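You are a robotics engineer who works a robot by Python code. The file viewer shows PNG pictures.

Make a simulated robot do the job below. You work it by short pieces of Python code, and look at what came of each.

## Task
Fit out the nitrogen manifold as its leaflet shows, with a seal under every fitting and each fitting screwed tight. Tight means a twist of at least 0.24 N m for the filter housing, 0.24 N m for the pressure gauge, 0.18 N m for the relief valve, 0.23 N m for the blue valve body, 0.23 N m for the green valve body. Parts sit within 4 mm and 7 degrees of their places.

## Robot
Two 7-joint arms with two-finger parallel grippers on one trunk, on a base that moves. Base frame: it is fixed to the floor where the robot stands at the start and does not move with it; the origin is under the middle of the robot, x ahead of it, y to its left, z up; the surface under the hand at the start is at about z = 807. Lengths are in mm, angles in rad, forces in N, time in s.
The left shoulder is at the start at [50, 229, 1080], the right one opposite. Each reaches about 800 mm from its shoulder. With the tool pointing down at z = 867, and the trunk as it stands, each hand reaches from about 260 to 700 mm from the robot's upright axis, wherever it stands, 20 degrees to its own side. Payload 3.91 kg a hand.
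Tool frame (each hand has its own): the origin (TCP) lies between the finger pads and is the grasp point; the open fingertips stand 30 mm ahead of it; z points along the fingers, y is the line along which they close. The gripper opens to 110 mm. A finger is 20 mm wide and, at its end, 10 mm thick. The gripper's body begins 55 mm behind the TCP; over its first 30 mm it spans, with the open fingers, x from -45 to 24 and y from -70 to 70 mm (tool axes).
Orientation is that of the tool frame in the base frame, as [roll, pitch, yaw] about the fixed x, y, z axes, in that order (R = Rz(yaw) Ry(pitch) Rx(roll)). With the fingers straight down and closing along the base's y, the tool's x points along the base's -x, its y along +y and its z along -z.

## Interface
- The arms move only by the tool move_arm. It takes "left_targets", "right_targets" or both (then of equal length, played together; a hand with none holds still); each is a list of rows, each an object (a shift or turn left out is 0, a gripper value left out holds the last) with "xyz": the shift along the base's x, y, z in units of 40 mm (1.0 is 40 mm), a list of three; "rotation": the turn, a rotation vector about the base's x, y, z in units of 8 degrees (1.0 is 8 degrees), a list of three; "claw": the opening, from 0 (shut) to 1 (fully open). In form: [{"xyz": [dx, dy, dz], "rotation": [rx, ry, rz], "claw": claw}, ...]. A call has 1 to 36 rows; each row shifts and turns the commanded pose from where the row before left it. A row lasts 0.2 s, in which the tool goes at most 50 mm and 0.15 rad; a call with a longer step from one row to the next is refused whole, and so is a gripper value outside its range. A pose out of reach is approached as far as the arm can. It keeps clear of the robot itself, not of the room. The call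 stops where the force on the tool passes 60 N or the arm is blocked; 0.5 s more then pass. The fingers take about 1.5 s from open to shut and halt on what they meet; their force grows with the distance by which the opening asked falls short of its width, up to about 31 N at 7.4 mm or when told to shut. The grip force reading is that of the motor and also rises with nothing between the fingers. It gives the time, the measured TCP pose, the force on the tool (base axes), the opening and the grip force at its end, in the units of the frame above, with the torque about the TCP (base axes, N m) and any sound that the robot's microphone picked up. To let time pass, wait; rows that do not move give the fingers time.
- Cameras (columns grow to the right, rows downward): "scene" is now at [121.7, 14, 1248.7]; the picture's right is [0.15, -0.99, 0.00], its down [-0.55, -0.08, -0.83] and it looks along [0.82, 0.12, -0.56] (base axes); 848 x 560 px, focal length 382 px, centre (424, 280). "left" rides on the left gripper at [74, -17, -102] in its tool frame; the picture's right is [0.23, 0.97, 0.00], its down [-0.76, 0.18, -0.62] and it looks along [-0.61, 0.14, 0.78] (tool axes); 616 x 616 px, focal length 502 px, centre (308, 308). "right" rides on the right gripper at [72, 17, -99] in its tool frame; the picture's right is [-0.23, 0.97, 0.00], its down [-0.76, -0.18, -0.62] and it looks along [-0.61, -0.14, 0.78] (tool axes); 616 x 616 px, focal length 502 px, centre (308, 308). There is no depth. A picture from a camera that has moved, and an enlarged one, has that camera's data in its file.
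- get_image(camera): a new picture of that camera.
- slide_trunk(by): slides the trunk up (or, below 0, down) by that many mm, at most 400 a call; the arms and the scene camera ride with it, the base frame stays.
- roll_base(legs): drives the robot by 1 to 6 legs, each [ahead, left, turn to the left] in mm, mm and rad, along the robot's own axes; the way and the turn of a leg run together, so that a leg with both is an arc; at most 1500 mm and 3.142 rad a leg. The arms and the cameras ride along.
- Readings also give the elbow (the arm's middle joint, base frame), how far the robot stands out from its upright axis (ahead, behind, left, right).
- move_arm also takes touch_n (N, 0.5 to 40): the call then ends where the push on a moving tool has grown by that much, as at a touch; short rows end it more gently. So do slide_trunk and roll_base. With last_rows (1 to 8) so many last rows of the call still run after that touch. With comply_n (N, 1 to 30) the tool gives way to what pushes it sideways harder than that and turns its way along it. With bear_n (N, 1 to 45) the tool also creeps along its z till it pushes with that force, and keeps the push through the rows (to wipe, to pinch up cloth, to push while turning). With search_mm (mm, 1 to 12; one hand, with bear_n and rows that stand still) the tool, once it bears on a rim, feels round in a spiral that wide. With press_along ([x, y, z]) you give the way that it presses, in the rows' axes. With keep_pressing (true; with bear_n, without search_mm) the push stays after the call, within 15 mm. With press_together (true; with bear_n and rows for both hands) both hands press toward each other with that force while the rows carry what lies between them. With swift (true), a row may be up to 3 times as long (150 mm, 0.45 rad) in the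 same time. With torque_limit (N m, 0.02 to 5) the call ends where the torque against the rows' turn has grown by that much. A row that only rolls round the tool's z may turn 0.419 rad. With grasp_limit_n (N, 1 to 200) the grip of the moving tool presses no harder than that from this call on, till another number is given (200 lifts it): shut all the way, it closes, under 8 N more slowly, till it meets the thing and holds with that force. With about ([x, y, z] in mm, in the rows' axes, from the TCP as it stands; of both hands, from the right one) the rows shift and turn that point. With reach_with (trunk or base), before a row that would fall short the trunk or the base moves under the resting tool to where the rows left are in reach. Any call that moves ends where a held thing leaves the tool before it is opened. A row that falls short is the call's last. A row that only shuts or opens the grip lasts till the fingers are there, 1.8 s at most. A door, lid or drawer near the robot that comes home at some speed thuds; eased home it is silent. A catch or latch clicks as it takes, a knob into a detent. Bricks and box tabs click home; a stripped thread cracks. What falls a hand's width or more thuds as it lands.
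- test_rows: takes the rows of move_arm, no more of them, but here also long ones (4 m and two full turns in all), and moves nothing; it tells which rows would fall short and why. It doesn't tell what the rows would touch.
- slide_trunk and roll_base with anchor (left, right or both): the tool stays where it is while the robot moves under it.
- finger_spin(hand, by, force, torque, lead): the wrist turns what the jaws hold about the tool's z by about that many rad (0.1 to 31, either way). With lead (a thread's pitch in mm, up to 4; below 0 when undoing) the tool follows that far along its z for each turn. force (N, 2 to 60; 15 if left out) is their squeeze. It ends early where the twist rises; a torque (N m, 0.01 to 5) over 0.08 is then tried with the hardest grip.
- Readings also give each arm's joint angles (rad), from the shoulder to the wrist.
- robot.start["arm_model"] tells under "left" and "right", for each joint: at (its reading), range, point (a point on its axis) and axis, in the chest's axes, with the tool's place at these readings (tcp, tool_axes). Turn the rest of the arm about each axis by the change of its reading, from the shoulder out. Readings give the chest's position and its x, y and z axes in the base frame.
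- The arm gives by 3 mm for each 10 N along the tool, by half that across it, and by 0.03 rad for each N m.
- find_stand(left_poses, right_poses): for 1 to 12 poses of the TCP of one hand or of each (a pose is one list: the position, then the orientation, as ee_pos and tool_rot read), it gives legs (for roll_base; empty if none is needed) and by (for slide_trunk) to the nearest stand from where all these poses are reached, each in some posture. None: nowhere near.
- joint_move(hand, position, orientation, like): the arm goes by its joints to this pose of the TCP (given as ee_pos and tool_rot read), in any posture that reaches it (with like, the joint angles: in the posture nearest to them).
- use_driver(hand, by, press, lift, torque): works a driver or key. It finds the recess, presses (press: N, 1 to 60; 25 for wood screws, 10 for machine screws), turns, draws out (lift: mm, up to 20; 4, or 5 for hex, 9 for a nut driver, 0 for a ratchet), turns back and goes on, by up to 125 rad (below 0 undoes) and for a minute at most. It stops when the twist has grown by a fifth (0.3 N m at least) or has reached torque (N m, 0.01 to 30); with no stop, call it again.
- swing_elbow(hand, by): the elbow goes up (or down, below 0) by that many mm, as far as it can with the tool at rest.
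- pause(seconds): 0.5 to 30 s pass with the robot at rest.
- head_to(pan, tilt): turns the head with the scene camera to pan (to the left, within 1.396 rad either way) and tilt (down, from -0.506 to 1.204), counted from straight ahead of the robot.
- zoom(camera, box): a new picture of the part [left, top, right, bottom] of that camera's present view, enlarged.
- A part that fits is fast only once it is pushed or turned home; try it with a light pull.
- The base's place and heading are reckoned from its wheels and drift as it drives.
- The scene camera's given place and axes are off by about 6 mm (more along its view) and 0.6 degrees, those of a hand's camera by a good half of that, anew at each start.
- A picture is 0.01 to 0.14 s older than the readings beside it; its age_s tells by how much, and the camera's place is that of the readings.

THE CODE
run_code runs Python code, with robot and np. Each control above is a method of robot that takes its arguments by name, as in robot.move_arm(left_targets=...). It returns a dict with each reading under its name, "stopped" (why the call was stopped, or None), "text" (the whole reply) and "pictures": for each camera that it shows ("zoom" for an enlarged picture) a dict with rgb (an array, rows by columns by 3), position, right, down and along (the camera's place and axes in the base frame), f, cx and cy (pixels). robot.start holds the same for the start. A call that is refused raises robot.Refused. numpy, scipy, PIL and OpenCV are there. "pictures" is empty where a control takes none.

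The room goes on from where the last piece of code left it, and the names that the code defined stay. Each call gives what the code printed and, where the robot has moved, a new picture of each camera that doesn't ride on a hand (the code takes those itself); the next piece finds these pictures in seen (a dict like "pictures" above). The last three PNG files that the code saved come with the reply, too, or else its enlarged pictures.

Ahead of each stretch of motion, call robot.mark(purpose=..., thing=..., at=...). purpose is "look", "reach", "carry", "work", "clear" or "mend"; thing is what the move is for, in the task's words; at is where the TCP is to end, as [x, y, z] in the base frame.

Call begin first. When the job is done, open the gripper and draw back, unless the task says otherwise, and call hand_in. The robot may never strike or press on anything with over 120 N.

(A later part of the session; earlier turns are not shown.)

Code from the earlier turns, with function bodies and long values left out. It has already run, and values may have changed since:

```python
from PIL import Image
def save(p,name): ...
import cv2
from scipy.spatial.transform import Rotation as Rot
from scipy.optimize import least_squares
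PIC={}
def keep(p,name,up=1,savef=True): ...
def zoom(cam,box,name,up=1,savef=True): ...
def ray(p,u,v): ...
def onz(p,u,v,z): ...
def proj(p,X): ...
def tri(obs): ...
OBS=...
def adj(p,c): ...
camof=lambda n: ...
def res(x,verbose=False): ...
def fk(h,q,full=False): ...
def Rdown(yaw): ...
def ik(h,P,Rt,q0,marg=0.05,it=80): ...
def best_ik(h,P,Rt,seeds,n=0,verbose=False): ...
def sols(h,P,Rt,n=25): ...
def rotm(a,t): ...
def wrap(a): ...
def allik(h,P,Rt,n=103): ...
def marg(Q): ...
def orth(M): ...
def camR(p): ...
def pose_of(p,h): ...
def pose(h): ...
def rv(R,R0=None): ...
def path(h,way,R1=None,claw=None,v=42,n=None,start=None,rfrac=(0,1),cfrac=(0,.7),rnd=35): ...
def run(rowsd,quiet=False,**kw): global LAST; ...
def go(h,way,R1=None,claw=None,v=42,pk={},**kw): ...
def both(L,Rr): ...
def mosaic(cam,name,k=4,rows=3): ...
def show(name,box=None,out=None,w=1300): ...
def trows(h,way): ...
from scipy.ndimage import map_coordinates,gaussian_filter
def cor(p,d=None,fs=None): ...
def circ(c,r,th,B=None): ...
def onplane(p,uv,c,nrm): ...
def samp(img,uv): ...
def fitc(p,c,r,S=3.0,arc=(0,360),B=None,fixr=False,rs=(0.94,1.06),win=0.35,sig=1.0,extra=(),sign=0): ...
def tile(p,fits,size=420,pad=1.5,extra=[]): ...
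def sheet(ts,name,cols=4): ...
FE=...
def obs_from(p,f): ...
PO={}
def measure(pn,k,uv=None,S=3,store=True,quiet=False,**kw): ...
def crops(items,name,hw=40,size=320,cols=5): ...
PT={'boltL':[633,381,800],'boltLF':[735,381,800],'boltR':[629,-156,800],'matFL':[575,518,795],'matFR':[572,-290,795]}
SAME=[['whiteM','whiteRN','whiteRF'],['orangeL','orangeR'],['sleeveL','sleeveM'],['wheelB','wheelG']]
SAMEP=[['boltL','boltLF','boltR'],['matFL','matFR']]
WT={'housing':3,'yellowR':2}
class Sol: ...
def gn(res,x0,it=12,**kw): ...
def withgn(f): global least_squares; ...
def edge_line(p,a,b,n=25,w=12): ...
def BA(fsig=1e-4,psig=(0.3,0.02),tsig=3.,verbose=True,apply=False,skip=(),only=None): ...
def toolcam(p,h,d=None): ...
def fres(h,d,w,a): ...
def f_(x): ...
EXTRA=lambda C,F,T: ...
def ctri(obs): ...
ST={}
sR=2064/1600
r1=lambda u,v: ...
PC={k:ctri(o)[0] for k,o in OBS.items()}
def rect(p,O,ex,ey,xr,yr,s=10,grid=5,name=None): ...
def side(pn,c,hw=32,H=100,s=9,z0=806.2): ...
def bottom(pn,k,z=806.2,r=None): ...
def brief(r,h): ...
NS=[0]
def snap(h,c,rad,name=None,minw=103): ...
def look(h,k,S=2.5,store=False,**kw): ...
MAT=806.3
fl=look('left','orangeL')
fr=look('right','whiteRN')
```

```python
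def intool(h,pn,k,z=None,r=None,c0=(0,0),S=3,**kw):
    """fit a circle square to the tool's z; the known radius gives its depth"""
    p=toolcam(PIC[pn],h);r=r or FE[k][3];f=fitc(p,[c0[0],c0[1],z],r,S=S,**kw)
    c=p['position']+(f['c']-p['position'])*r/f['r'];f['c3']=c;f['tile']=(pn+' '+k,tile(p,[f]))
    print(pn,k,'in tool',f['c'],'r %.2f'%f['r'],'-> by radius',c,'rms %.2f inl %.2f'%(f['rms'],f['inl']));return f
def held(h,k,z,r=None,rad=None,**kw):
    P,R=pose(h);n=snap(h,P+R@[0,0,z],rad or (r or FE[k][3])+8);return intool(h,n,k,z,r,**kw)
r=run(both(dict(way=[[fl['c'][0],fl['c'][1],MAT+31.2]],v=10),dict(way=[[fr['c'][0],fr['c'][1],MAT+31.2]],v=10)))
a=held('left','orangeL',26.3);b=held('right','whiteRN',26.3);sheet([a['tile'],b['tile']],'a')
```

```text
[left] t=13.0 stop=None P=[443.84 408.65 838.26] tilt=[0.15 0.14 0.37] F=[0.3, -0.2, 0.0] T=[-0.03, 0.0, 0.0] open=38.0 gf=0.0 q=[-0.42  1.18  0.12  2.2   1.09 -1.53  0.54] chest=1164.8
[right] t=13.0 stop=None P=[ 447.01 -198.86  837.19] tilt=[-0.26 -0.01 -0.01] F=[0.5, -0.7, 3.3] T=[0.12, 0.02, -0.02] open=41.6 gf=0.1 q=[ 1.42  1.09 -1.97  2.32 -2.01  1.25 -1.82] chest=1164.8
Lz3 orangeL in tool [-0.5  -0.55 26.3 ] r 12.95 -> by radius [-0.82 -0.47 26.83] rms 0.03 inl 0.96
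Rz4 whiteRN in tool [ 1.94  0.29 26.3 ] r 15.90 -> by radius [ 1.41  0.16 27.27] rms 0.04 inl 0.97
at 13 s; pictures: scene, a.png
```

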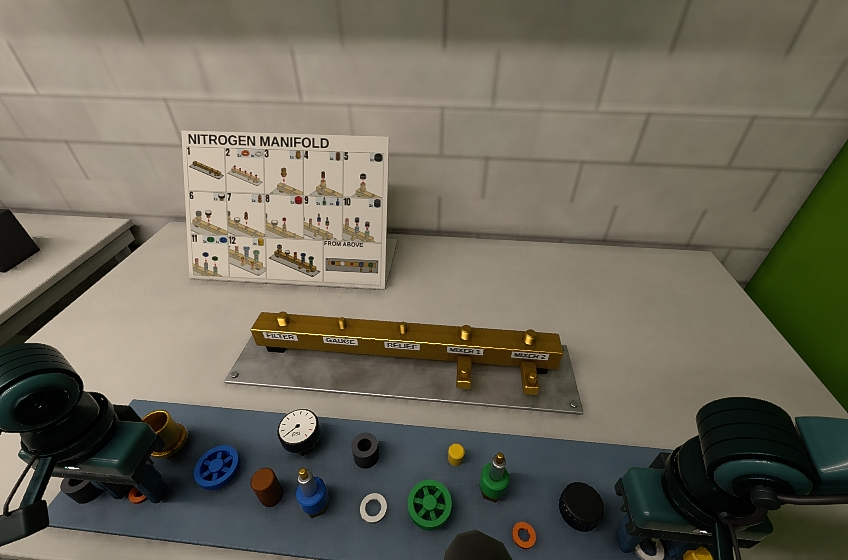

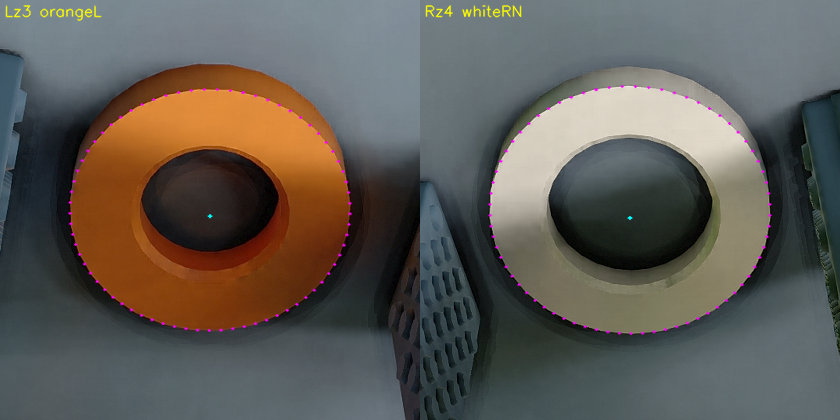

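```python
r=robot.pause(seconds=0.5);brief(r,'left');brief(r,'right')
zoom('right',[170,150,450,430],'a',1.6);zoom('left',[170,150,450,430],'b',1.6)
a=held('left','orangeL',26.3);b=held('right','whiteRN',26.3)
```

```text
[left] t=13.5 stop=None P=[443.74 408.78 838.27] tilt=[0.16 0.14 0.38] F=[0.1, -0.1, 0.3] T=[0.0, -0.01, 0.0] open=38.0 gf=0.1 q=[-0.42  1.18  0.12  2.2   1.09 -1.53  0.54] chest=1164.7
   > left_mean force: [0.74, 0.59, 0.0]
[right] t=13.5 stop=None P=[ 447.06 -198.95  837.13] tilt=[-0.2   0.02 -0.  ] F=[0.3, -1.5, 2.7] T=[0.08, -0.02, 0.0] open=41.6 gf=0.1 q=[ 1.42  1.09 -1.97  2.32 -2.    1.25 -1.83] chest=1164.7
   > right_mean force: [-0.16, -1.2, 2.95]
Lz5 orangeL in tool [-0.6  -0.65 26.3 ] r 12.95 -> by radius [-0.93 -0.57 26.85] rms 0.03 inl 0.96
Rz6 whiteRN in tool [ 1.94  0.28 26.3 ] r 15.91 -> by radius [ 1.44  0.16 27.2 ] rms 0.04 inl 0.97
at 14 s; pictures: scene, a.png, b.png
```

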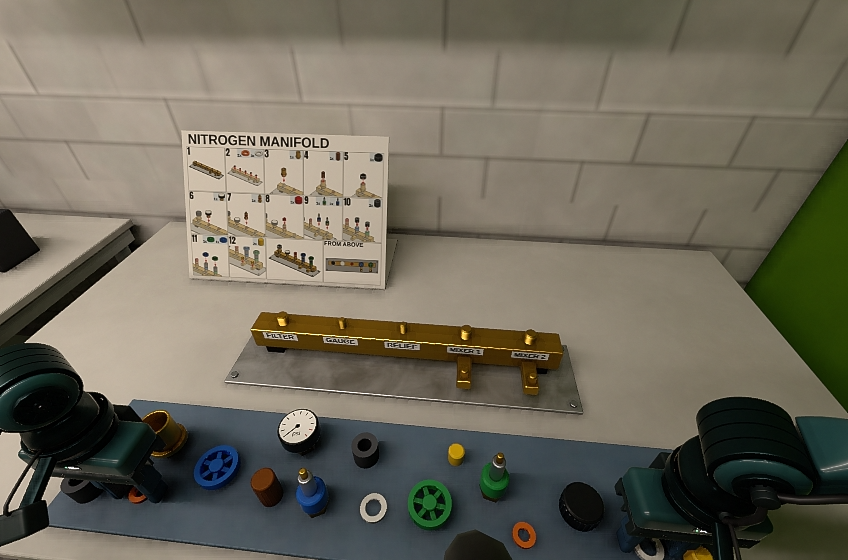

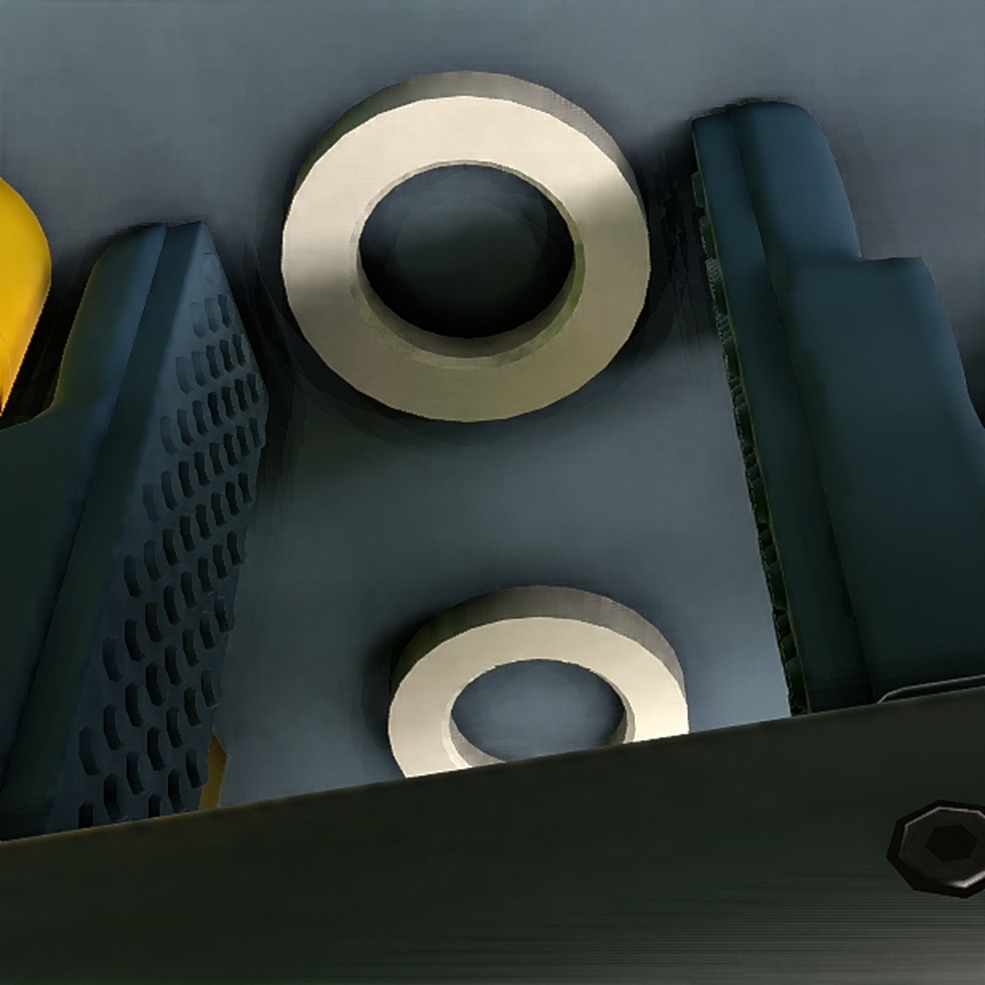

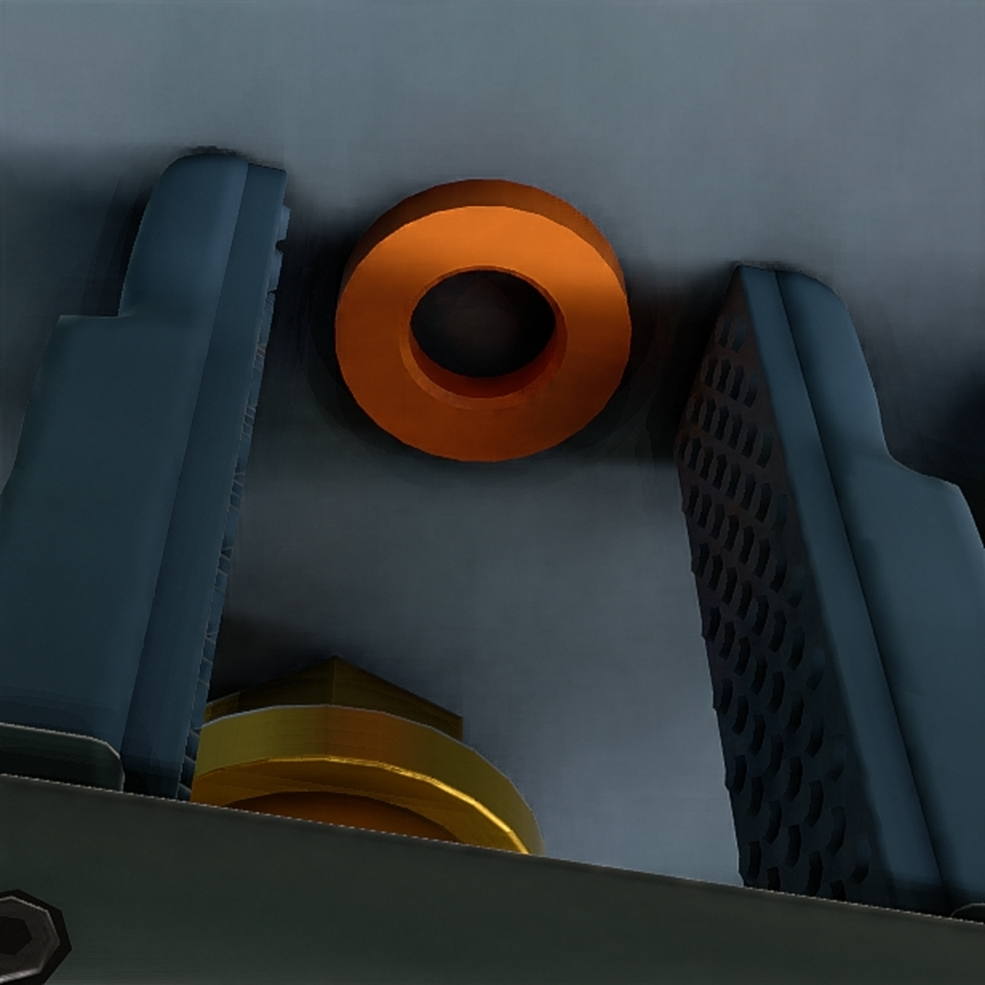

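```python
z0={'xyz':[0,0,0]}
r=run({'left':[z0,{'claw':0.0},z0],'right':[{'xyz':[-0.5/40,0,1.1/40]},{'claw':0.0},z0]},grasp_limit_n=15)
a=held('left','orangeL',26.8);b=held('right','whiteRN',27.4);sheet([a['tile'],b['tile']],'a')
```

```text
[left] t=15.0 stop=None P=[443.74 408.77 838.37] tilt=[0.15 0.14 0.38] F=[-0.1, 0.2, -0.6] T=[0.0, 0.01, 0.01] open=23.5 gf=15.5 q=[-0.42  1.18  0.12  2.2   1.09 -1.53  0.54] chest=1164.7
   > left_mean force: [-0.33, -0.2, 0.22]
[right] t=15.0 stop=None P=[ 445.36 -198.49  836.66] tilt=[-0.27  0.02 -0.02] F=[0.9, 0.4, 0.1] T=[-0.01, 0.01, -0.02] open=31.5 gf=14.0 q=[ 1.41  1.09 -1.97  2.33 -2.01  1.25 -1.82] chest=1164.7
   > right_mean force: [-0.26, 0.14, 0.43]
Lz7 orangeL in tool [-0.88  0.11 26.8 ] r 12.99 -> by radius [-0.94  0.12 26.9 ] rms 0.04 inl 0.68
Rz8 whiteRN in tool [ 0.25 -0.26 27.4 ] r 16.04 -> by radius [ 0.36 -0.23 27.2 ] rms 0.04 inl 0.84
at 15 s; pictures: scene, a.png
```

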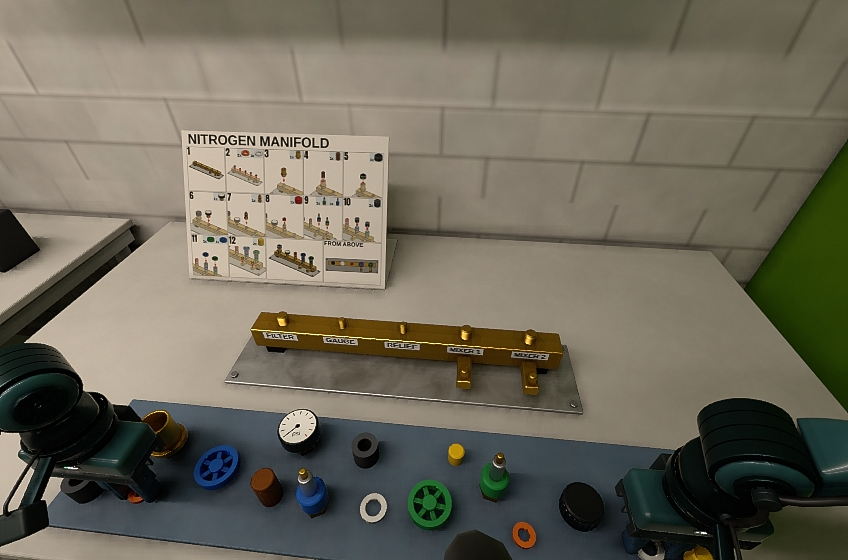

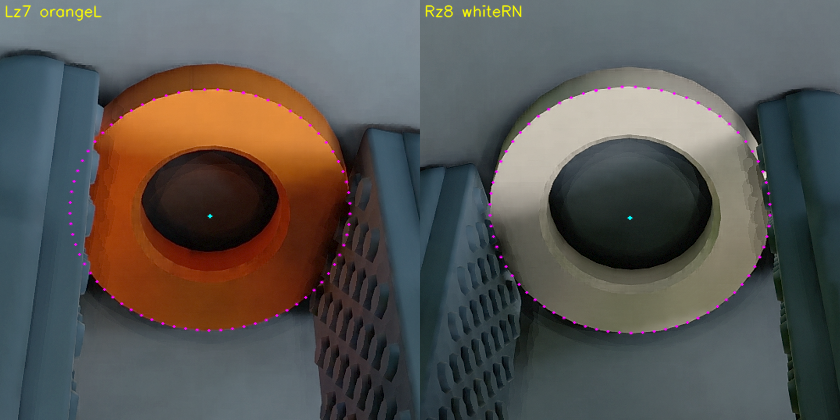

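```python
robot.mark(purpose='carry',thing='orange seal to the GAUGE stud, white seal to the MIXER 2 stud',at=[698.5,212.6,972])
Pl,Pr=pose('left')[0],pose('right')[0]
r=run(both(dict(way=[[Pl[0],Pl[1],950],[698,212.6,972]],R1=Rdown(0),rnd=45),dict(way=[[Pr[0],Pr[1],950],[698,-87,972]],R1=Rdown(0),rnd=45)))
mosaic('left','L4m');mosaic('right','R4m');show('L4m',w=1232);show('R4m',w=1232)
a=held('left','orangeL',26.8);b=held('right','whiteRN',27.4)
```

```text
[left] t=18.6 stop=None P=[698.04 212.54 971.45] tilt=[-0.02 -0.2   0.06] F=[0.0, 0.3, 0.4] T=[-0.04, -0.02, -0.02] open=23.5 gf=15.6 q=[ 1.28  0.53 -1.1   1.4   1.26 -1.83  0.76] chest=1161.1
[right] t=18.6 stop=None P=[698.18 -87.34 974.41] tilt=[ 0.3  -0.24 -0.12] F=[-0.5, -0.3, 0.5] T=[0.02, -0.01, 0.05] open=31.5 gf=13.4 q=[ 1.66  0.42 -1.7   1.32 -1.47  1.49 -2.26] chest=1161.1
Lz9 orangeL in tool [-0.96  0.14 26.8 ] r 12.96 -> by radius [-1.17  0.19 27.15] rms 0.03 inl 0.62
Rz10 whiteRN in tool [ 0.27 -0.26 27.4 ] r 16.01 -> by radius [ 0.29 -0.25 27.38] rms 0.04 inl 0.75
at 19 s; pictures: scene, L4m.png, R4m.png
```

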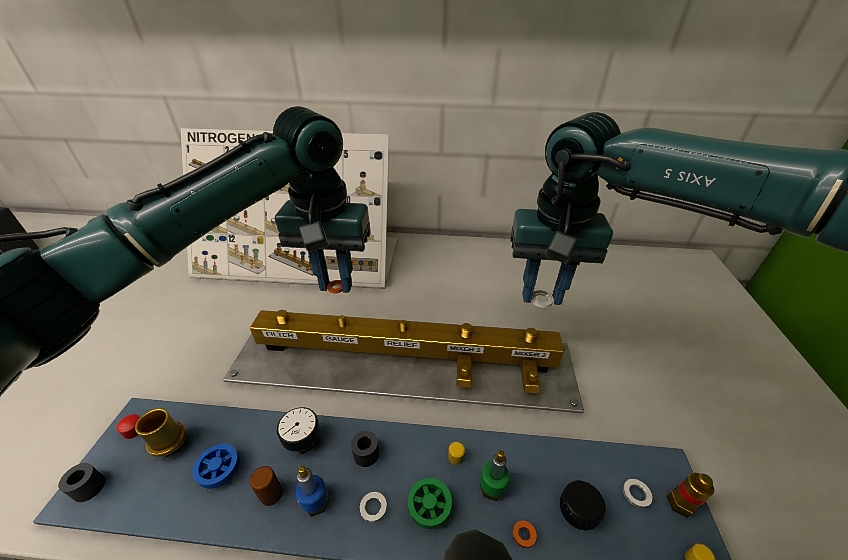

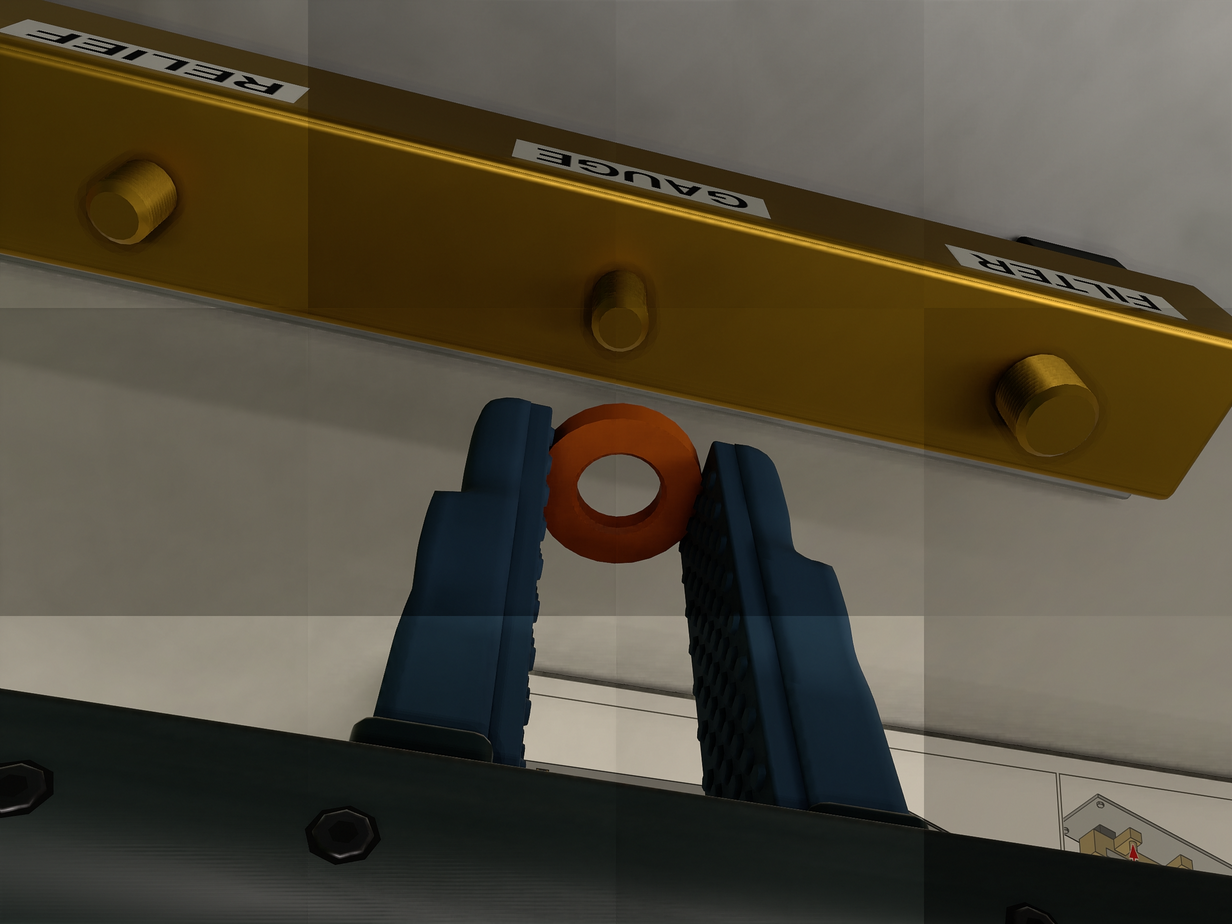

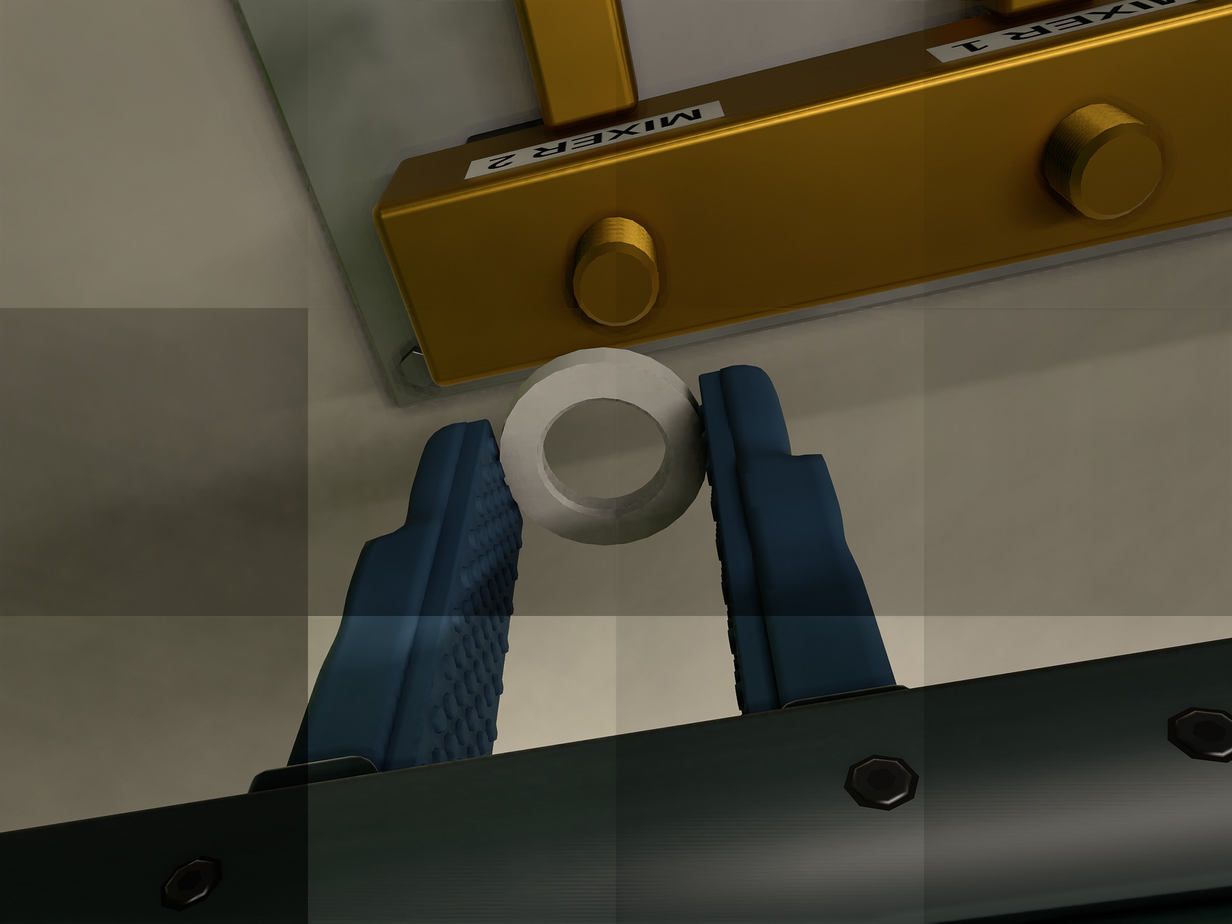

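```python
for o in [[('L4m',770*2,219*2),('m1',731,374)],[('L4m',512*2,156*2),('m1',973,396)],[('L4m',763*2,199*2),('m1',735,425)],[('L4m',517*2,140*2),('m1',975,447)],[('R4m',724*2,117*2),('m2',760,414)],[('R4m',465*2,179*2),('m2',1028,438)],[('R4m',720*2,101*2),('m2',752,467)]]:
    print(*ctri(o))
SY=[312.6,212.6,112.6,12.8,-87.2]
for i,y in enumerate(SY):FE[f'stud{i+1}']=[698.5,y,879,7.5 if i in(0,3,4) else 4.7]
FE['pin1']=[637.2,12.9,854,4];FE['pin2']=[637.3,-87.2,854,4]
ts=[]
for pn,k,uv in[('L4m','stud1',(1061*2,426*2)),('L4m','stud2',(619*2,328*2)),('L4m','stud3',(112*2,216*2)),('R4m','stud5',(615*2,287*2)),('R4m','stud4',(1121*2,174*2))]+[(pn,k,None) for pn,k in[('R1m','stud5'),('R1m','stud4'),('R1m','stud3'),('R1m','stud2'),('L1m','stud1'),('L1m','stud3'),('S2m','stud1'),('S2m','stud2'),('S2m','stud3'),('S2m','stud4'),('S2m','stud5')]]:
    ts.append(measure(pn,k,uv,S=0.8,store=False))
sheet([(a,cv2.resize(b,(380,380))) for a,b in ts],'a',4)
```

```text
[677.57 241.43 856.76] [0.05 0.05]
[677.74 185.25 856.41] [0.31 0.31]
[677.38 241.76 842.82] [0.27 0.27]
[677.88 185.52 842.39] [0.07 0.07]
[675.2  -58.09 858.62] [0.79 0.79]
[ 675.02 -113.73  858.46] [0.94 0.94]
[675.18 -57.99 844.6 ] [1.07 1.07]
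L4m stud1 [699.43 312.95 879.  ] 7.41 rms 0.05 inl 0.78
L4m stud2 [699.46 213.44 879.  ] 4.44 rms 0.03 inl 0.92
L4m stud3 [699.51 113.89 879.  ] 4.44 rms 0.02 inl 0.80
R4m stud5 [697.75 -85.62 879.  ] 7.87 rms 0.06 inl 0.51
R4m stud4 [697.8   14.68 879.  ] 7.43 rms 0.04 inl 0.86
R1m stud5 [699.39 -87.74 879.  ] 7.75 rms 0.14 inl 0.74
R1m stud4 [699.37  12.47 879.  ] 7.48 rms 0.06 inl 0.63
R1m stud3 [699.43 112.35 879.  ] 4.45 rms 0.04 inl 0.78
R1m stud2 [699.86 212.4  879.  ] 4.7 rms 0.16 inl 0.88
L1m stud1 [699.22 312.64 879.  ] 7.41 rms 0.05 inl 0.73
L1m stud3 [699.54 112.62 879.  ] 4.58 rms 0.12 inl 0.88
S2m stud1 [699.01 312.51 879.  ] 7.36 rms 0.14 inl 0.77
S2m stud2 [699.03 212.62 879.  ] 4.38 rms 0.14 inl 0.81
S2m stud3 [698.97 112.81 879.  ] 4.41 rms 0.11 inl 0.90
S2m stud4 [698.97  12.94 879.  ] 7.4 rms 0.10 inl 0.90
S2m stud5 [698.95 -86.98 879.  ] 7.38 rms 0.12 inl 0.86
at 19 s; pictures: a.png
```

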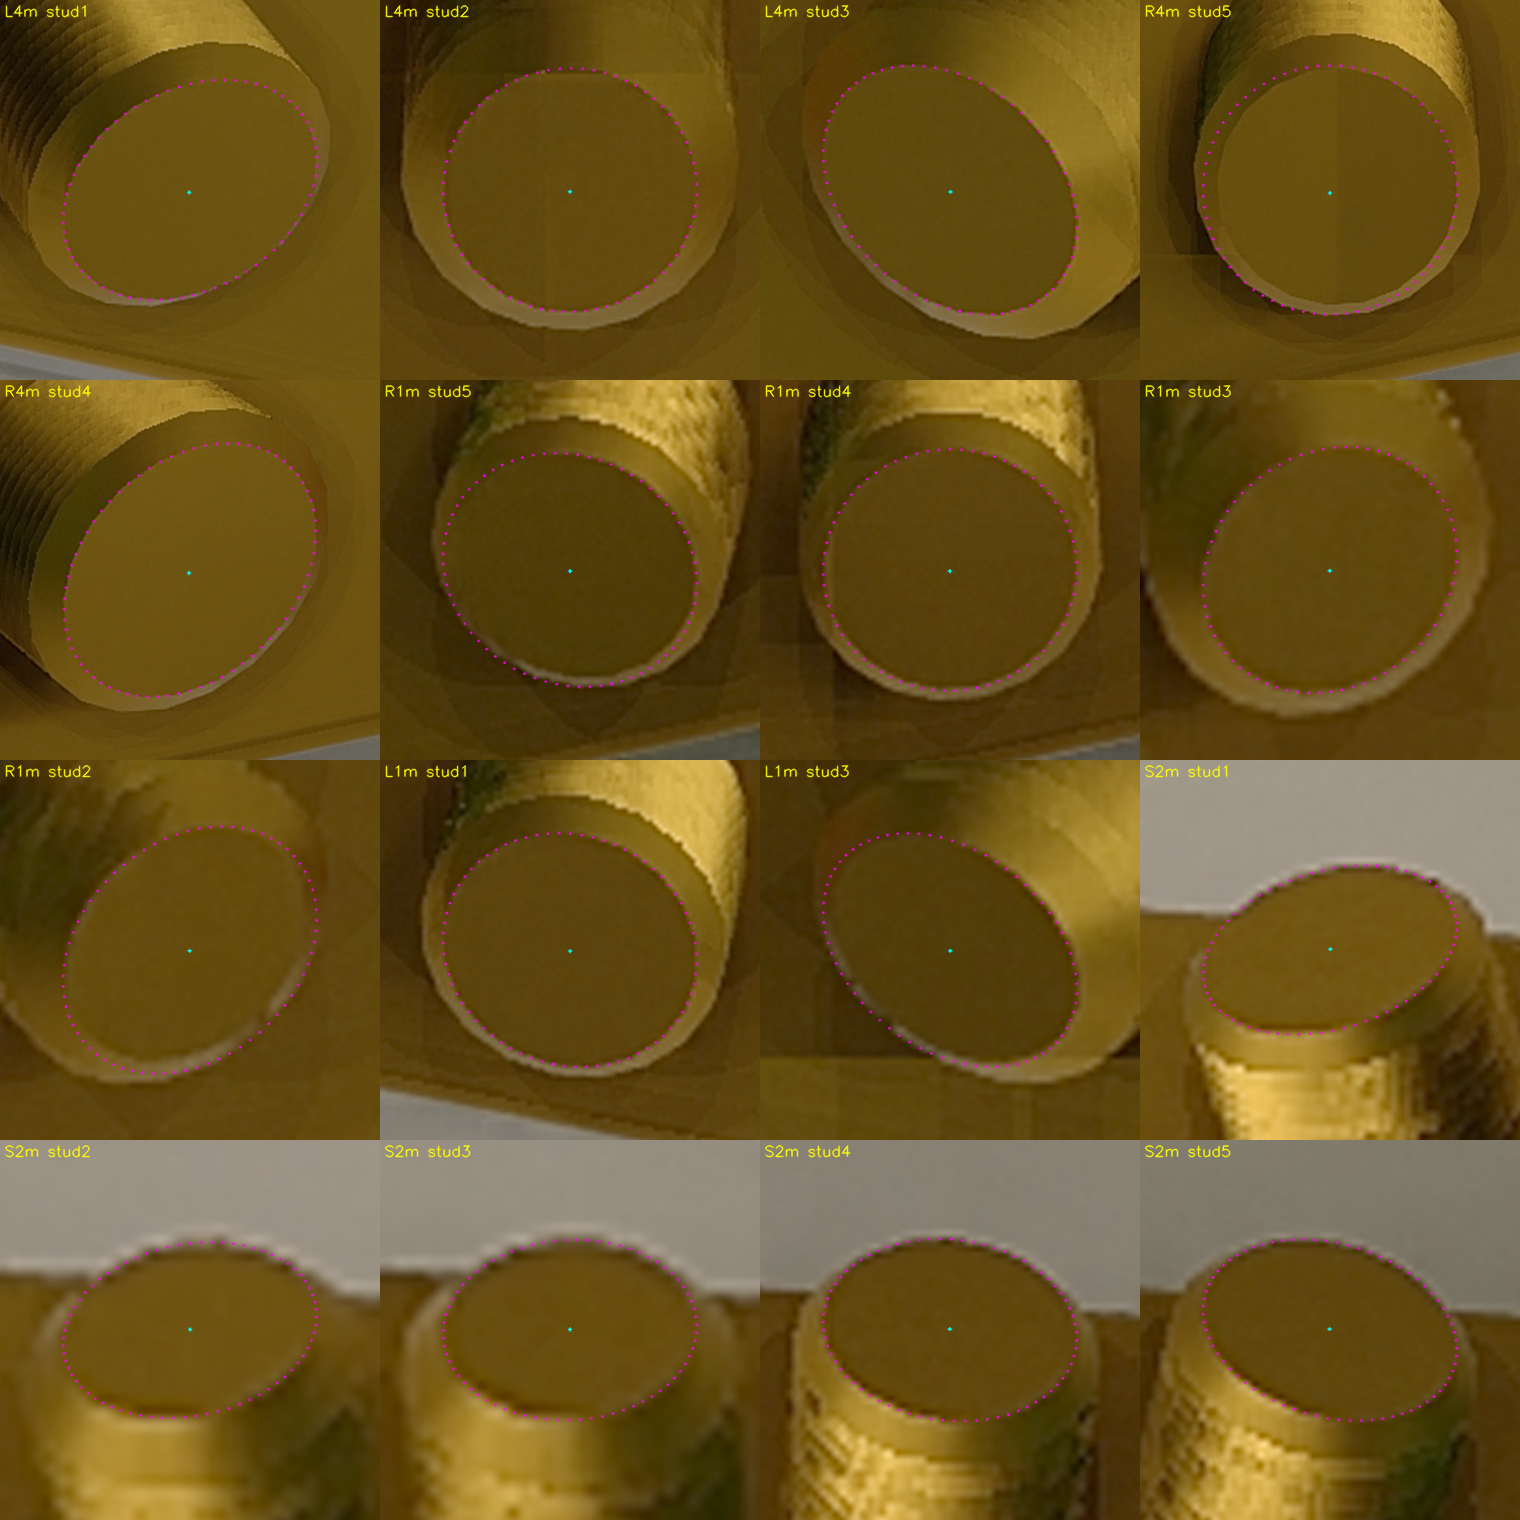

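```python
for i in range(5):FE[f'stud{i+1}'][3]=7.4 if i in(0,3,4) else 4.4;FE[f'stud{i+1}'][0]=699.2
ts=[]
for pn,k,uv in[('L4m','stud1',(1061*2,426*2)),('L4m','stud2',(619*2,328*2)),('L4m','stud3',(112*2,216*2)),('R4m','stud5',(614.5*2,286*2)),('R4m','stud4',(1121*2,174*2))]+[(pn,k,None) for pn,k in[('R1m','stud5'),('R1m','stud4'),('R1m','stud3'),('R1m','stud2'),('L1m','stud1'),('L1m','stud3'),('S2m','stud1'),('S2m','stud2'),('S2m','stud3'),('S2m','stud4'),('S2m','stud5')]]:
    ts.append(measure(pn,k,uv,S=0.8,fixr=True,win=.2))
    if pn[1]!='4':WT[pn,k]=1.5
LAB={i+1:[677.8,SY[i],28.1,856.6,842.6] for i in range(5)}
def labcorners(i):
    x,y,w,zt,zb=LAB[i];return np.array([[x,y+w,zt],[x,y-w,zt],[x,y-w,zb],[x,y+w,zb]])
def labfit(p,i,S=2.5):
    """corner pixels of label i (top left, top right, bottom right, bottom left)"""
    Cn=labcorners(i);U=proj(p,Cn);H,W=p['rgb'].shape[:2];ppm=np.linalg.norm(U[0]-U[1])/56
    x0,y0=np.clip(U.min(0)-ppm*(S+4),0,None).astype(int);x1,y1=np.clip(U.max(0)+ppm*(S+4),0,[W,H]).astype(int);off=np.array([x0,y0])
    if x1-x0<10 or y1-y0<10:return None
    c=p['rgb'][y0:y1,x0:x1].astype(float);m=gaussian_filter(c[...,2],1.0)
    sm=lambda uv:map_coordinates(m,[uv[...,1]-off[1]-.5,uv[...,0]-off[0]-.5],order=1,mode='nearest')
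    def sides(U):
        out=[]
        for a in range(4):
            A,B=U[a],U[(a+1)%4];d=(B-A)/np.linalg.norm(B-A);n=np.array([-d[1],d[0]]);n*=np.sign(n@((A+B)/2-U.mean(0)))
            t=np.linspace(.03,.97,48) if a%2==0 else np.linspace(.15,.85,14);out.append((A+(B-A)*t[:,None],n))
        return out
    g=np.arange(-S*ppm,S*ppm,max(1,ppm/6));D=np.stack(np.meshgrid(g,g),-1).reshape(-1,1,2);h=max(1.5,ppm*.2);sc=0
    for pts,n in sides(U):sc=sc+(sm(pts+D-n*h)-sm(pts+D+n*h)).mean(1)
    U=U+D[sc.argmax(),0]
    for w in(max(3,ppm*.6),max(2,ppm*.25)):
        Ls=[];q=[]
        for pts,n in sides(U):
            t=np.arange(-w,w+.01,.25);X=pts[:,None]+t[:,None]*n;G=sm(X-n)-sm(X+n);k=G.argmax(1);kk=np.clip(k,1,len(t)-2);ar=np.arange(len(k));a,b,c_=G[ar,kk-1],G[ar,kk],G[ar,kk+1]
            e=t[kk]+.125*np.clip((a-c_)/np.minimum(a-2*b+c_,-1e-9),-2,2);ok=(k==kk)&(b>.5*np.percentile(b,75))&(b>4)&(pts[:,0]>4)&(pts[:,0]<W-4)&(pts[:,1]>4)&(pts[:,1]<H-4)
            if ok.sum()<6:Ls.append(None);q.append(0);continue
            d=np.array([n[1],-n[0]]);s=(pts-pts.mean(0))@d;long=len(pts)>20
            f=least_squares(lambda x:np.r_[(x[0]+x[1]*s-e)[ok],x[1]*(0 if long else 60)],[np.median(e[ok]),0],loss='cauchy',f_scale=.3);x=f.x
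            nn=n-x[1]*d;Ls.append((nn,nn@(pts.mean(0)+n*x[0])));q.append((np.abs(f.fun[:-1])<.7).sum()/len(pts))
        V=U.copy();good=[]
        for a in range(4):
            l1,l2=Ls[a-1],Ls[a];good.append(l1 is not None and l2 is not None and min(q[a-1],q[a])>.35)
            if good[-1]:V[a]=np.linalg.solve([l1[0],l2[0]],[l1[1],l2[1]])
        U=V
    return U,np.array(good),np.round(q,2)
def addlab(pn,i):
    o=labfit(cor(PIC[pn]),i)
    if o is None:return
    U,good,q=o;print(pn,i,q,good)
    for a in range(4):
        if good[a]:PO[pn,f'lab{i}_{a}']=tuple(U[a]);PT.setdefault(f'lab{i}_{a}',list(labcorners(i)[a]))
    return U
it=[]
for pn,ii in[('L4m',(1,2,3)),('R4m',(4,5)),('R1m',(2,3,4,5)),('L1m',(1,2)),('R2m',(5,)),('S2m',(1,2,3,4,5)),('m1',(1,2)),('m2',(4,5))]:
    for i in ii:
        U=addlab(pn,i)
        if pn in('L4m','R4m'):it+=[(pn,f'{i}_{a}',*U[a]) for a in range(4)]
crops(it,'a',hw=30,size=240,cols=4)
SAME.append(['stud1','stud4','stud5']);SAME.append(['stud2','stud3'])
SAMEP+= [[f'lab{i}_{a}' for i in range(1,6) for a in(0,1)],[f'lab{i}_{a}' for i in range(1,6) for a in(2,3)]]
BA(psig=(0.7,0.04),tsig=6,apply=True);
```

```text
L4m stud1 [699.43 312.95 879.  ] 7.4 rms 0.05 inl 0.79
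L4m stud2 [699.48 213.45 879.  ] 4.4 rms 0.05 inl 0.93
L4m stud3 [699.51 113.9  879.  ] 4.4 rms 0.05 inl 0.97
R4m stud5 [697.62 -85.13 879.  ] 7.4 rms 0.04 inl 0.99
R4m stud4 [697.79  14.68 879.  ] 7.4 rms 0.05 inl 0.97
R1m stud5 [699.2  -87.39 879.  ] 7.4 rms 0.08 inl 0.53
R1m stud4 [699.29  12.51 879.  ] 7.4 rms 0.07 inl 0.74
R1m stud3 [699.41 112.34 879.  ] 4.4 rms 0.06 inl 0.89
R1m stud2 [699.52 212.18 879.  ] 4.4 rms 0.11 inl 0.72
L1m stud1 [699.21 312.64 879.  ] 7.4 rms 0.05 inl 0.73
L1m stud3 [699.45 112.81 879.  ] 4.4 rms 0.08 inl 0.72
S2m stud1 [699.01 312.49 879.  ] 7.4 rms 0.14 inl 0.77
S2m stud2 [699.03 212.6  879.  ] 4.4 rms 0.16 inl 0.82
S2m stud3 [698.98 112.81 879.  ] 4.4 rms 0.12 inl 0.91
S2m stud4 [698.97  12.94 879.  ] 7.4 rms 0.10 inl 0.90
S2m stud5 [698.95 -86.99 879.  ] 7.4 rms 0.12 inl 0.86
L4m 1 [0.98 1.   1.   1.  ] [ True  True  True  True]
L4m 2 [1. 1. 1. 1.] [ True  True  True  True]
L4m 3 [1.   0.86 1.   1.  ] [ True  True  True  True]
R4m 4 [0.88 1.   0.69 0.  ] [False  True  True False]
R4m 5 [1. 1. 1. 1.] [ True  True  True  True]
R1m 2 [1. 1. 1. 1.] [ True  True  True  True]
R1m 3 [1. 1. 1. 1.] [ True  True  True  True]
R1m 4 [1. 1. 1. 1.] [ True  True  True  True]
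R1m 5 [1. 1. 1. 1.] [ True  True  True  True]
L1m 1 [1. 1. 1. 1.] [ True  True  True  True]
L1m 2 [1. 1. 1. 1.] [ True  True  True  True]
R2m 5 [1. 1. 1. 1.] [ True  True  True  True]
S2m 1 [1. 1. 1. 1.] [ True  True  True  True]
S2m 2 [1. 1. 1. 1.] [ True  True  True  True]
S2m 3 [1. 1. 1. 1.] [ True  True  True  True]
S2m 4 [1. 1. 1. 1.] [ True  True  True  True]
S2m 5 [1. 1. 1. 1.] [ True  True  True  True]
m1 1 [1. 1. 1. 1.] [ True  True  True  True]
m1 2 [1. 1. 1. 1.] [ True  True  True  True]
m2 4 [1. 1. 1. 1.] [ True  True  True  True]
m2 5 [1. 1. 1. 1.] [ True  True  True  True]
chi obs 92.3 (n 1692) prior 39.4 odo [ 1.43  0.63 -0.04] step 0.0000
  left [-1.85 -0.64 -6.    0.19  0.19  0.29] f -0.0000+-0.0001 sd [0.18 0.21 0.12 0.08 0.06 0.03]
  right [  0.43   2.6  -10.48  -0.2    0.2   -0.38] f 0.0000+-0.0001 sd [0.2  0.23 0.13 0.08 0.06 0.04]
  scene [-1.22  7.15  8.62  0.08 -0.03 -0.21] f 0.0000+-0.0001 sd [0.73 0.84 0.64 0.07 0.06 0.04]
  pic L0 [ 0.13  0.16 -0.16] [0.003, -0.005, 0.021]
  pic L1m [0.23 0.33 0.02] [0.025, -0.01, -0.024]
  pic L2m [-0.18 -0.72 -0.04] [-0.01, 0.011, -0.033]
  pic L3m [-0.88  0.26  0.54] [-0.007, 0.004, 0.023]
  pic L4m [-0.58 -0.33  0.4 ] [0.003, 0.008, -0.006]
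  pic R0 [ 0.11 -0.14  0.09] [-0.005, -0.003, -0.015]
  pic R1m [0.12 0.55 0.1 ] [0.004, -0.002, 0.028]
  pic R2m [ 0.13  1.18 -0.82] [0.025, 0.006, -0.021]
  pic R3m [-0.29  0.09 -0.01] [0.001, 0.008, 0.011]
  pic R4m [ 1.24 -1.37 -0.08] [-0.024, -0.016, 0.006]
  pic S0 [-0.16  0.02  0.01] [-0.003, 0.008, -0.005]
  pic S2m [ 0.15 -0.03 -0.05] [0.002, -0.008, 0.005]
   housing [503.59 405.36 868.18  18.38] [0.48 0.4  0.67 0.08]
   orangeL [444.31 408.21 811.38  12.99] [0.39 0.4  0.49 0.02]
   orangeR [443.75 -60.51 811.37  13.  ] [0.37 0.35 0.51 0.03]
   sleeveL [441.84 475.07 836.36  16.92] [0.39 0.47 0.49 0.03]
   sleeveM [518.08 139.9  836.4   16.93] [0.37 0.29 0.49 0.03]
   stud1 [699.06 313.11 878.63   7.43] [0.44 0.36 0.45 0.02]
   stud2 [699.07 213.19 878.61   4.45] [0.43 0.31 0.47 0.02]
   stud3 [699.06 113.28 878.61   4.45] [0.43 0.3  0.46 0.02]
   stud4 [699.02  13.35 878.63   7.43] [0.43 0.32 0.46 0.02]
   stud5 [698.93 -86.58 878.64   7.43] [0.44 0.38 0.46 0.02]
   wheelB [478.9  324.18 824.46  25.91] [0.37 0.35 0.47 0.03]
   wheelG [462.16  50.04 824.43  25.9 ] [0.35 0.3  0.48 0.04]
   whiteM [454.74 117.35 811.48  16.  ] [0.35 0.3  0.5  0.03]
   whiteRF [ 502.43 -203.96  811.46   15.99] [0.41 0.45 0.5  0.03]
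   whiteRN [ 446.39 -198.76  811.46   15.99] [0.39 0.44 0.5  0.03]
   yellowR [ 437.33 -245.98  825.47   10.5 ] [0.45 0.54 0.93 0.06]
   boltL [627.26 380.15 808.53]
   boltLF [736.1  380.09 808.58]
   boltR [ 627.05 -153.48  808.58]
   lab1_0 [676.67 341.12 857.78]
   lab1_1 [676.66 285.07 857.77]
   lab1_2 [676.66 285.1  843.6 ]
   lab1_3 [676.66 341.14 843.57]
   lab2_0 [676.68 241.23 857.78]
   lab2_1 [676.69 185.17 857.79]
   lab2_2 [676.67 185.2  843.57]
   lab2_3 [676.68 241.25 843.59]
   lab3_0 [676.66 141.33 857.8 ]
   lab3_1 [676.66  85.26 857.75]
   lab3_2 [676.66  85.25 843.58]
   lab3_3 [676.64 141.32 843.6 ]
   lab4_0 [676.57  41.43 857.8 ]
   lab4_1 [676.61 -14.66 857.81]
   lab4_2 [676.57 -14.64 843.63]
   lab4_3 [676.66  41.42 843.59]
   lab5_0 [676.56 -58.5  857.81]
   lab5_1 [ 676.52 -114.56  857.83]
   lab5_2 [ 676.54 -114.57  843.65]
   lab5_3 [676.58 -58.5  843.62]
   matFL [568.79 512.46 805.78]
   matFR [ 568.48 -285.95  805.77]
  worst [('L0', 'boltL', 0.9, 0.0), ('m1', 'boltL', 0.37, 0.0), ('m2', 'boltR', 0.3, 0.0), ('R2m', 'matFR', 0.28, 0.0), ('R0', 'whiteRF', 0.28, 0.21), ('S2m', 'matFL', 0.19, 0.0), ('S2m', 'stud2', 0.19, -0.06), ('R0', 'whiteRN', 0.18, 0.16), ('R0', 'sleeveM', 0.18, 0.11), ('R0', 'wheelG', 0.17, 0.08)]
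at 19 s; pictures: a.png
```

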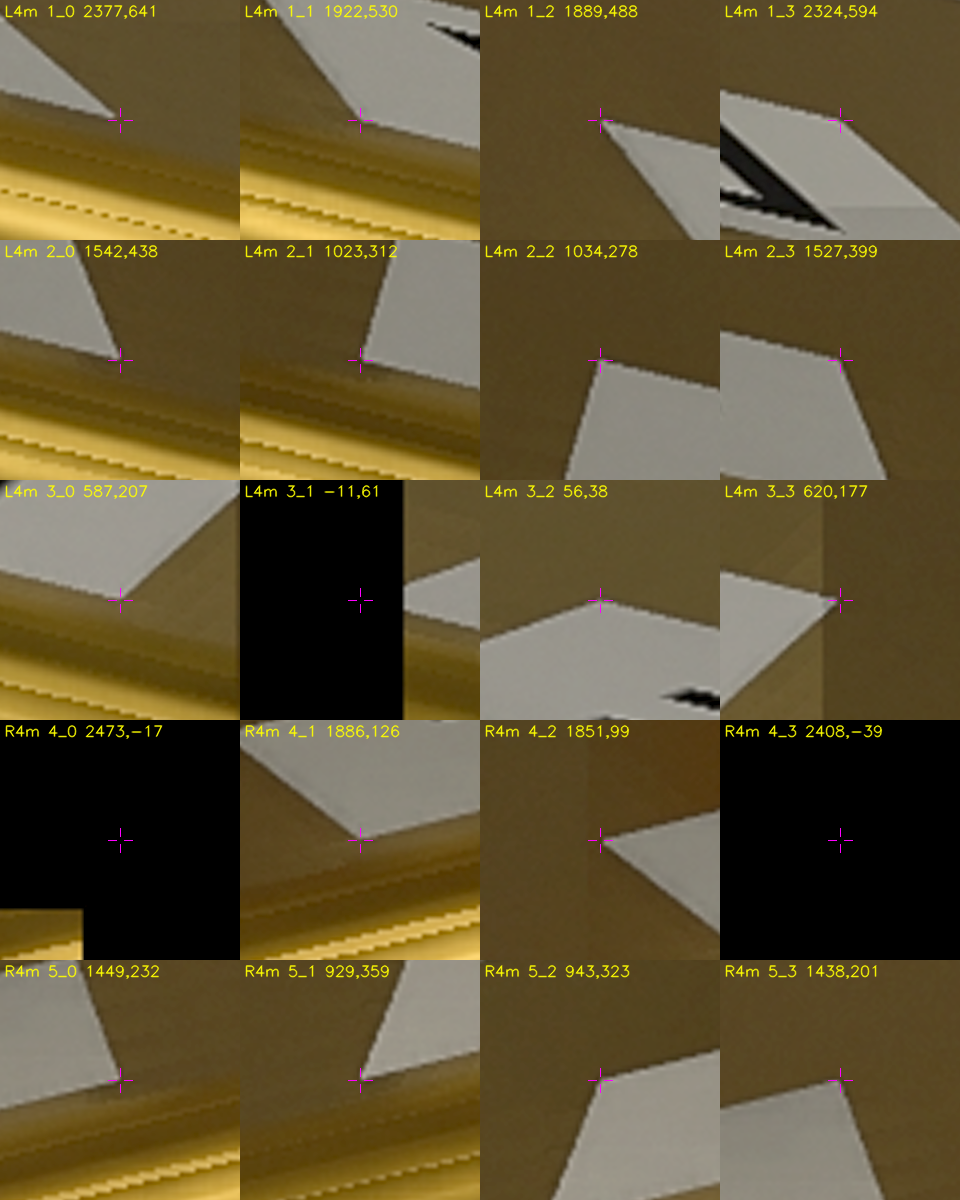

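```python
for i in range(1,6):
    c=np.array([PT[f'lab{i}_{a}'] for a in range(4)]);LAB[i]=[c[:,0].mean(),c[:,1].mean(),28.03,857.79,843.6]
STUD={i:np.array(FE[f'stud{i}'][:3]) for i in range(1,6)}
def locate(h,labs,verbose=True):
    """tool pose in the map's frame, from the manifold's labels; also the shift from the arm's own reading"""
    obs=[]
    for i in np.atleast_1d(labs):
        Cn=labcorners(i);n=snap(h,Cn.mean(0),34);p=cor(PIC[n]);o=labfit(p,i,S=3)
        if o is None:continue
        U,good,q=o
        obs+=[(p,Cn[a],U[a]) for a in range(4) if good[a]]
        if verbose and q.min()<.7:print('label',i,q)
    P,R=pose_of(PIC[n],h)
    def res(x):
        r=[]
        for p,X,u in obs:
            Xc=p['position']+Rot.from_rotvec(np.radians(x[3:])).inv().apply(X-p['position']-x[:3])
            r+=list((proj(p,Xc)-u)/p['f']*np.linalg.norm(X-p['position'])/.03)
        return np.r_[r,x[:3]/1.0,x[3:]/.04]
    s=least_squares(res,np.zeros(6),loss='soft_l1',f_scale=2)
    if verbose:print(h,'located with',len(obs),'corners, shift',s.x[:3],'rot',s.x[3:],'worst %.1f'%(np.abs(s.fun[:-6]).max() if obs else -1))
    dR=Rot.from_rotvec(np.radians(s.x[3:])).as_matrix();c=p['position']
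    return c+s.x[:3]+dR@(P-c),dR@R
def tipdelta(h,labs,tip,target,verbose=True):
    P,R=locate(h,labs,verbose);X=P+R@np.array(tip);d=np.array(target)-X
    if verbose:print(h,'tip at',X,'to go',d,'tilt',np.degrees(rv(R)))
    return d,P,R
def shift(h,d,v=42,n=None,**kw):
    P,R=pose(h);return dict(way=[P+d],v=v,**kw)
bottom('R4m','stud5',z=860.6) if False else None
for pn,k,r_ in[('R4m','stud5',9),('L4m','stud2',6),('L4m','stud1',9)]:
    p=cor(PIC[pn]);f=fitc(p,FE[k][:3],FE[k][3],S=2.5,fixr=True);c=f['c'];a=np.arctan2(*(p['position']-c)[[1,0]]);th=a+np.radians(np.arange(-45,45,2.));img=gaussian_filter(p['rgb'].astype(float),(1,1,0));zs=np.arange(857,865,.1)
    g=[np.linalg.norm(samp(img,proj(p,circ([c[0],c[1],zz+.3],r_,th)))-samp(img,proj(p,circ([c[0],c[1],zz-.3],r_,th))),axis=1).mean() for zz in zs];print(k,'base z',zs[np.argmax(g)])
a=held('left','orangeL',26.9);b=held('right','whiteRN',27.3)
TIP={'left':a['c']+[0,0,4.9],'right':b['c']+[0,0,4.9]}
dl,_,_=tipdelta('left',[2],TIP['left'],STUD[2]+[0,0,4]);dr,_,_=tipdelta('right',[5],TIP['right'],STUD[5]+[0,0,4])
r=run(both(shift('left',dl,v=25),shift('right',dr,v=25)))
dl,_,_=tipdelta('left',[2],TIP['left'],STUD[2]);dr,_,_=tipdelta('right',[5],TIP['right'],STUD[5])
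zoom('left',[190,100,430,340],'a',1.3);zoom('right',[190,100,430,340],'b',1.3)
```

```text
stud5 base z 861.500000000001
stud2 base z 861.600000000001
stud1 base z 861.500000000001
Lz11 orangeL in tool [-1.02  0.15 26.9 ] r 12.96 -> by radius [-1.15  0.18 27.13] rms 0.04 inl 0.66
Rz12 whiteRN in tool [ 0.33 -0.25 27.3 ] r 15.99 -> by radius [ 0.36 -0.24 27.25] rms 0.04 inl 0.77
left located with 4 corners, shift [-0.63 -0.32  0.65] rot [-0.01  0.01  0.  ] worst 0.4
left tip at [698.52 212.34 940.3 ] to go [  0.55   0.85 -57.68] tilt [-0.03 -0.19  0.06]
right located with 4 corners, shift [ 1.22 -1.32  0.2 ] rot [-0.04 -0.    0.05] worst 1.4
right tip at [699.23 -88.77 942.43] to go [ -0.3    2.19 -59.8 ] tilt [ 0.26 -0.25 -0.07]
[left] t=20.1 stop=None P=[699.18 212.62 913.92] tilt=[-0.19 -0.21 -0.04] F=[0.4, 0.6, -0.2] T=[0.0, 0.0, -0.03] open=23.5 gf=15.4 q=[ 1.18  0.53 -1.13  1.37  1.19 -1.72  0.74] chest=1161.1
[right] t=20.1 stop=None P=[699.42 -88.34 914.5 ] tilt=[ 0.32 -0.16 -0.15] F=[-0.2, 0.1, 0.3] T=[0.03, -0.02, 0.04] open=31.5 gf=13.6 q=[ 1.56  0.41 -1.74  1.3  -1.54  1.4  -2.26] chest=1161.1
left located with 4 corners, shift [-1.24  0.19  0.43] rot [0.01 0.01 0.03] worst 1.3
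left tip at [699.04 212.91 882.55] to go [ 0.03  0.28 -3.93] tilt [-0.18 -0.2  -0.  ]
right located with 4 corners, shift [-0.1   1.03  0.21] rot [0.01 0.   0.05] worst 0.8
right tip at [699.09 -87.3  882.51] to go [-0.16  0.71 -3.87] tilt [ 0.32 -0.16 -0.1 ]
at 20 s; pictures: scene, a.png, b.png
```

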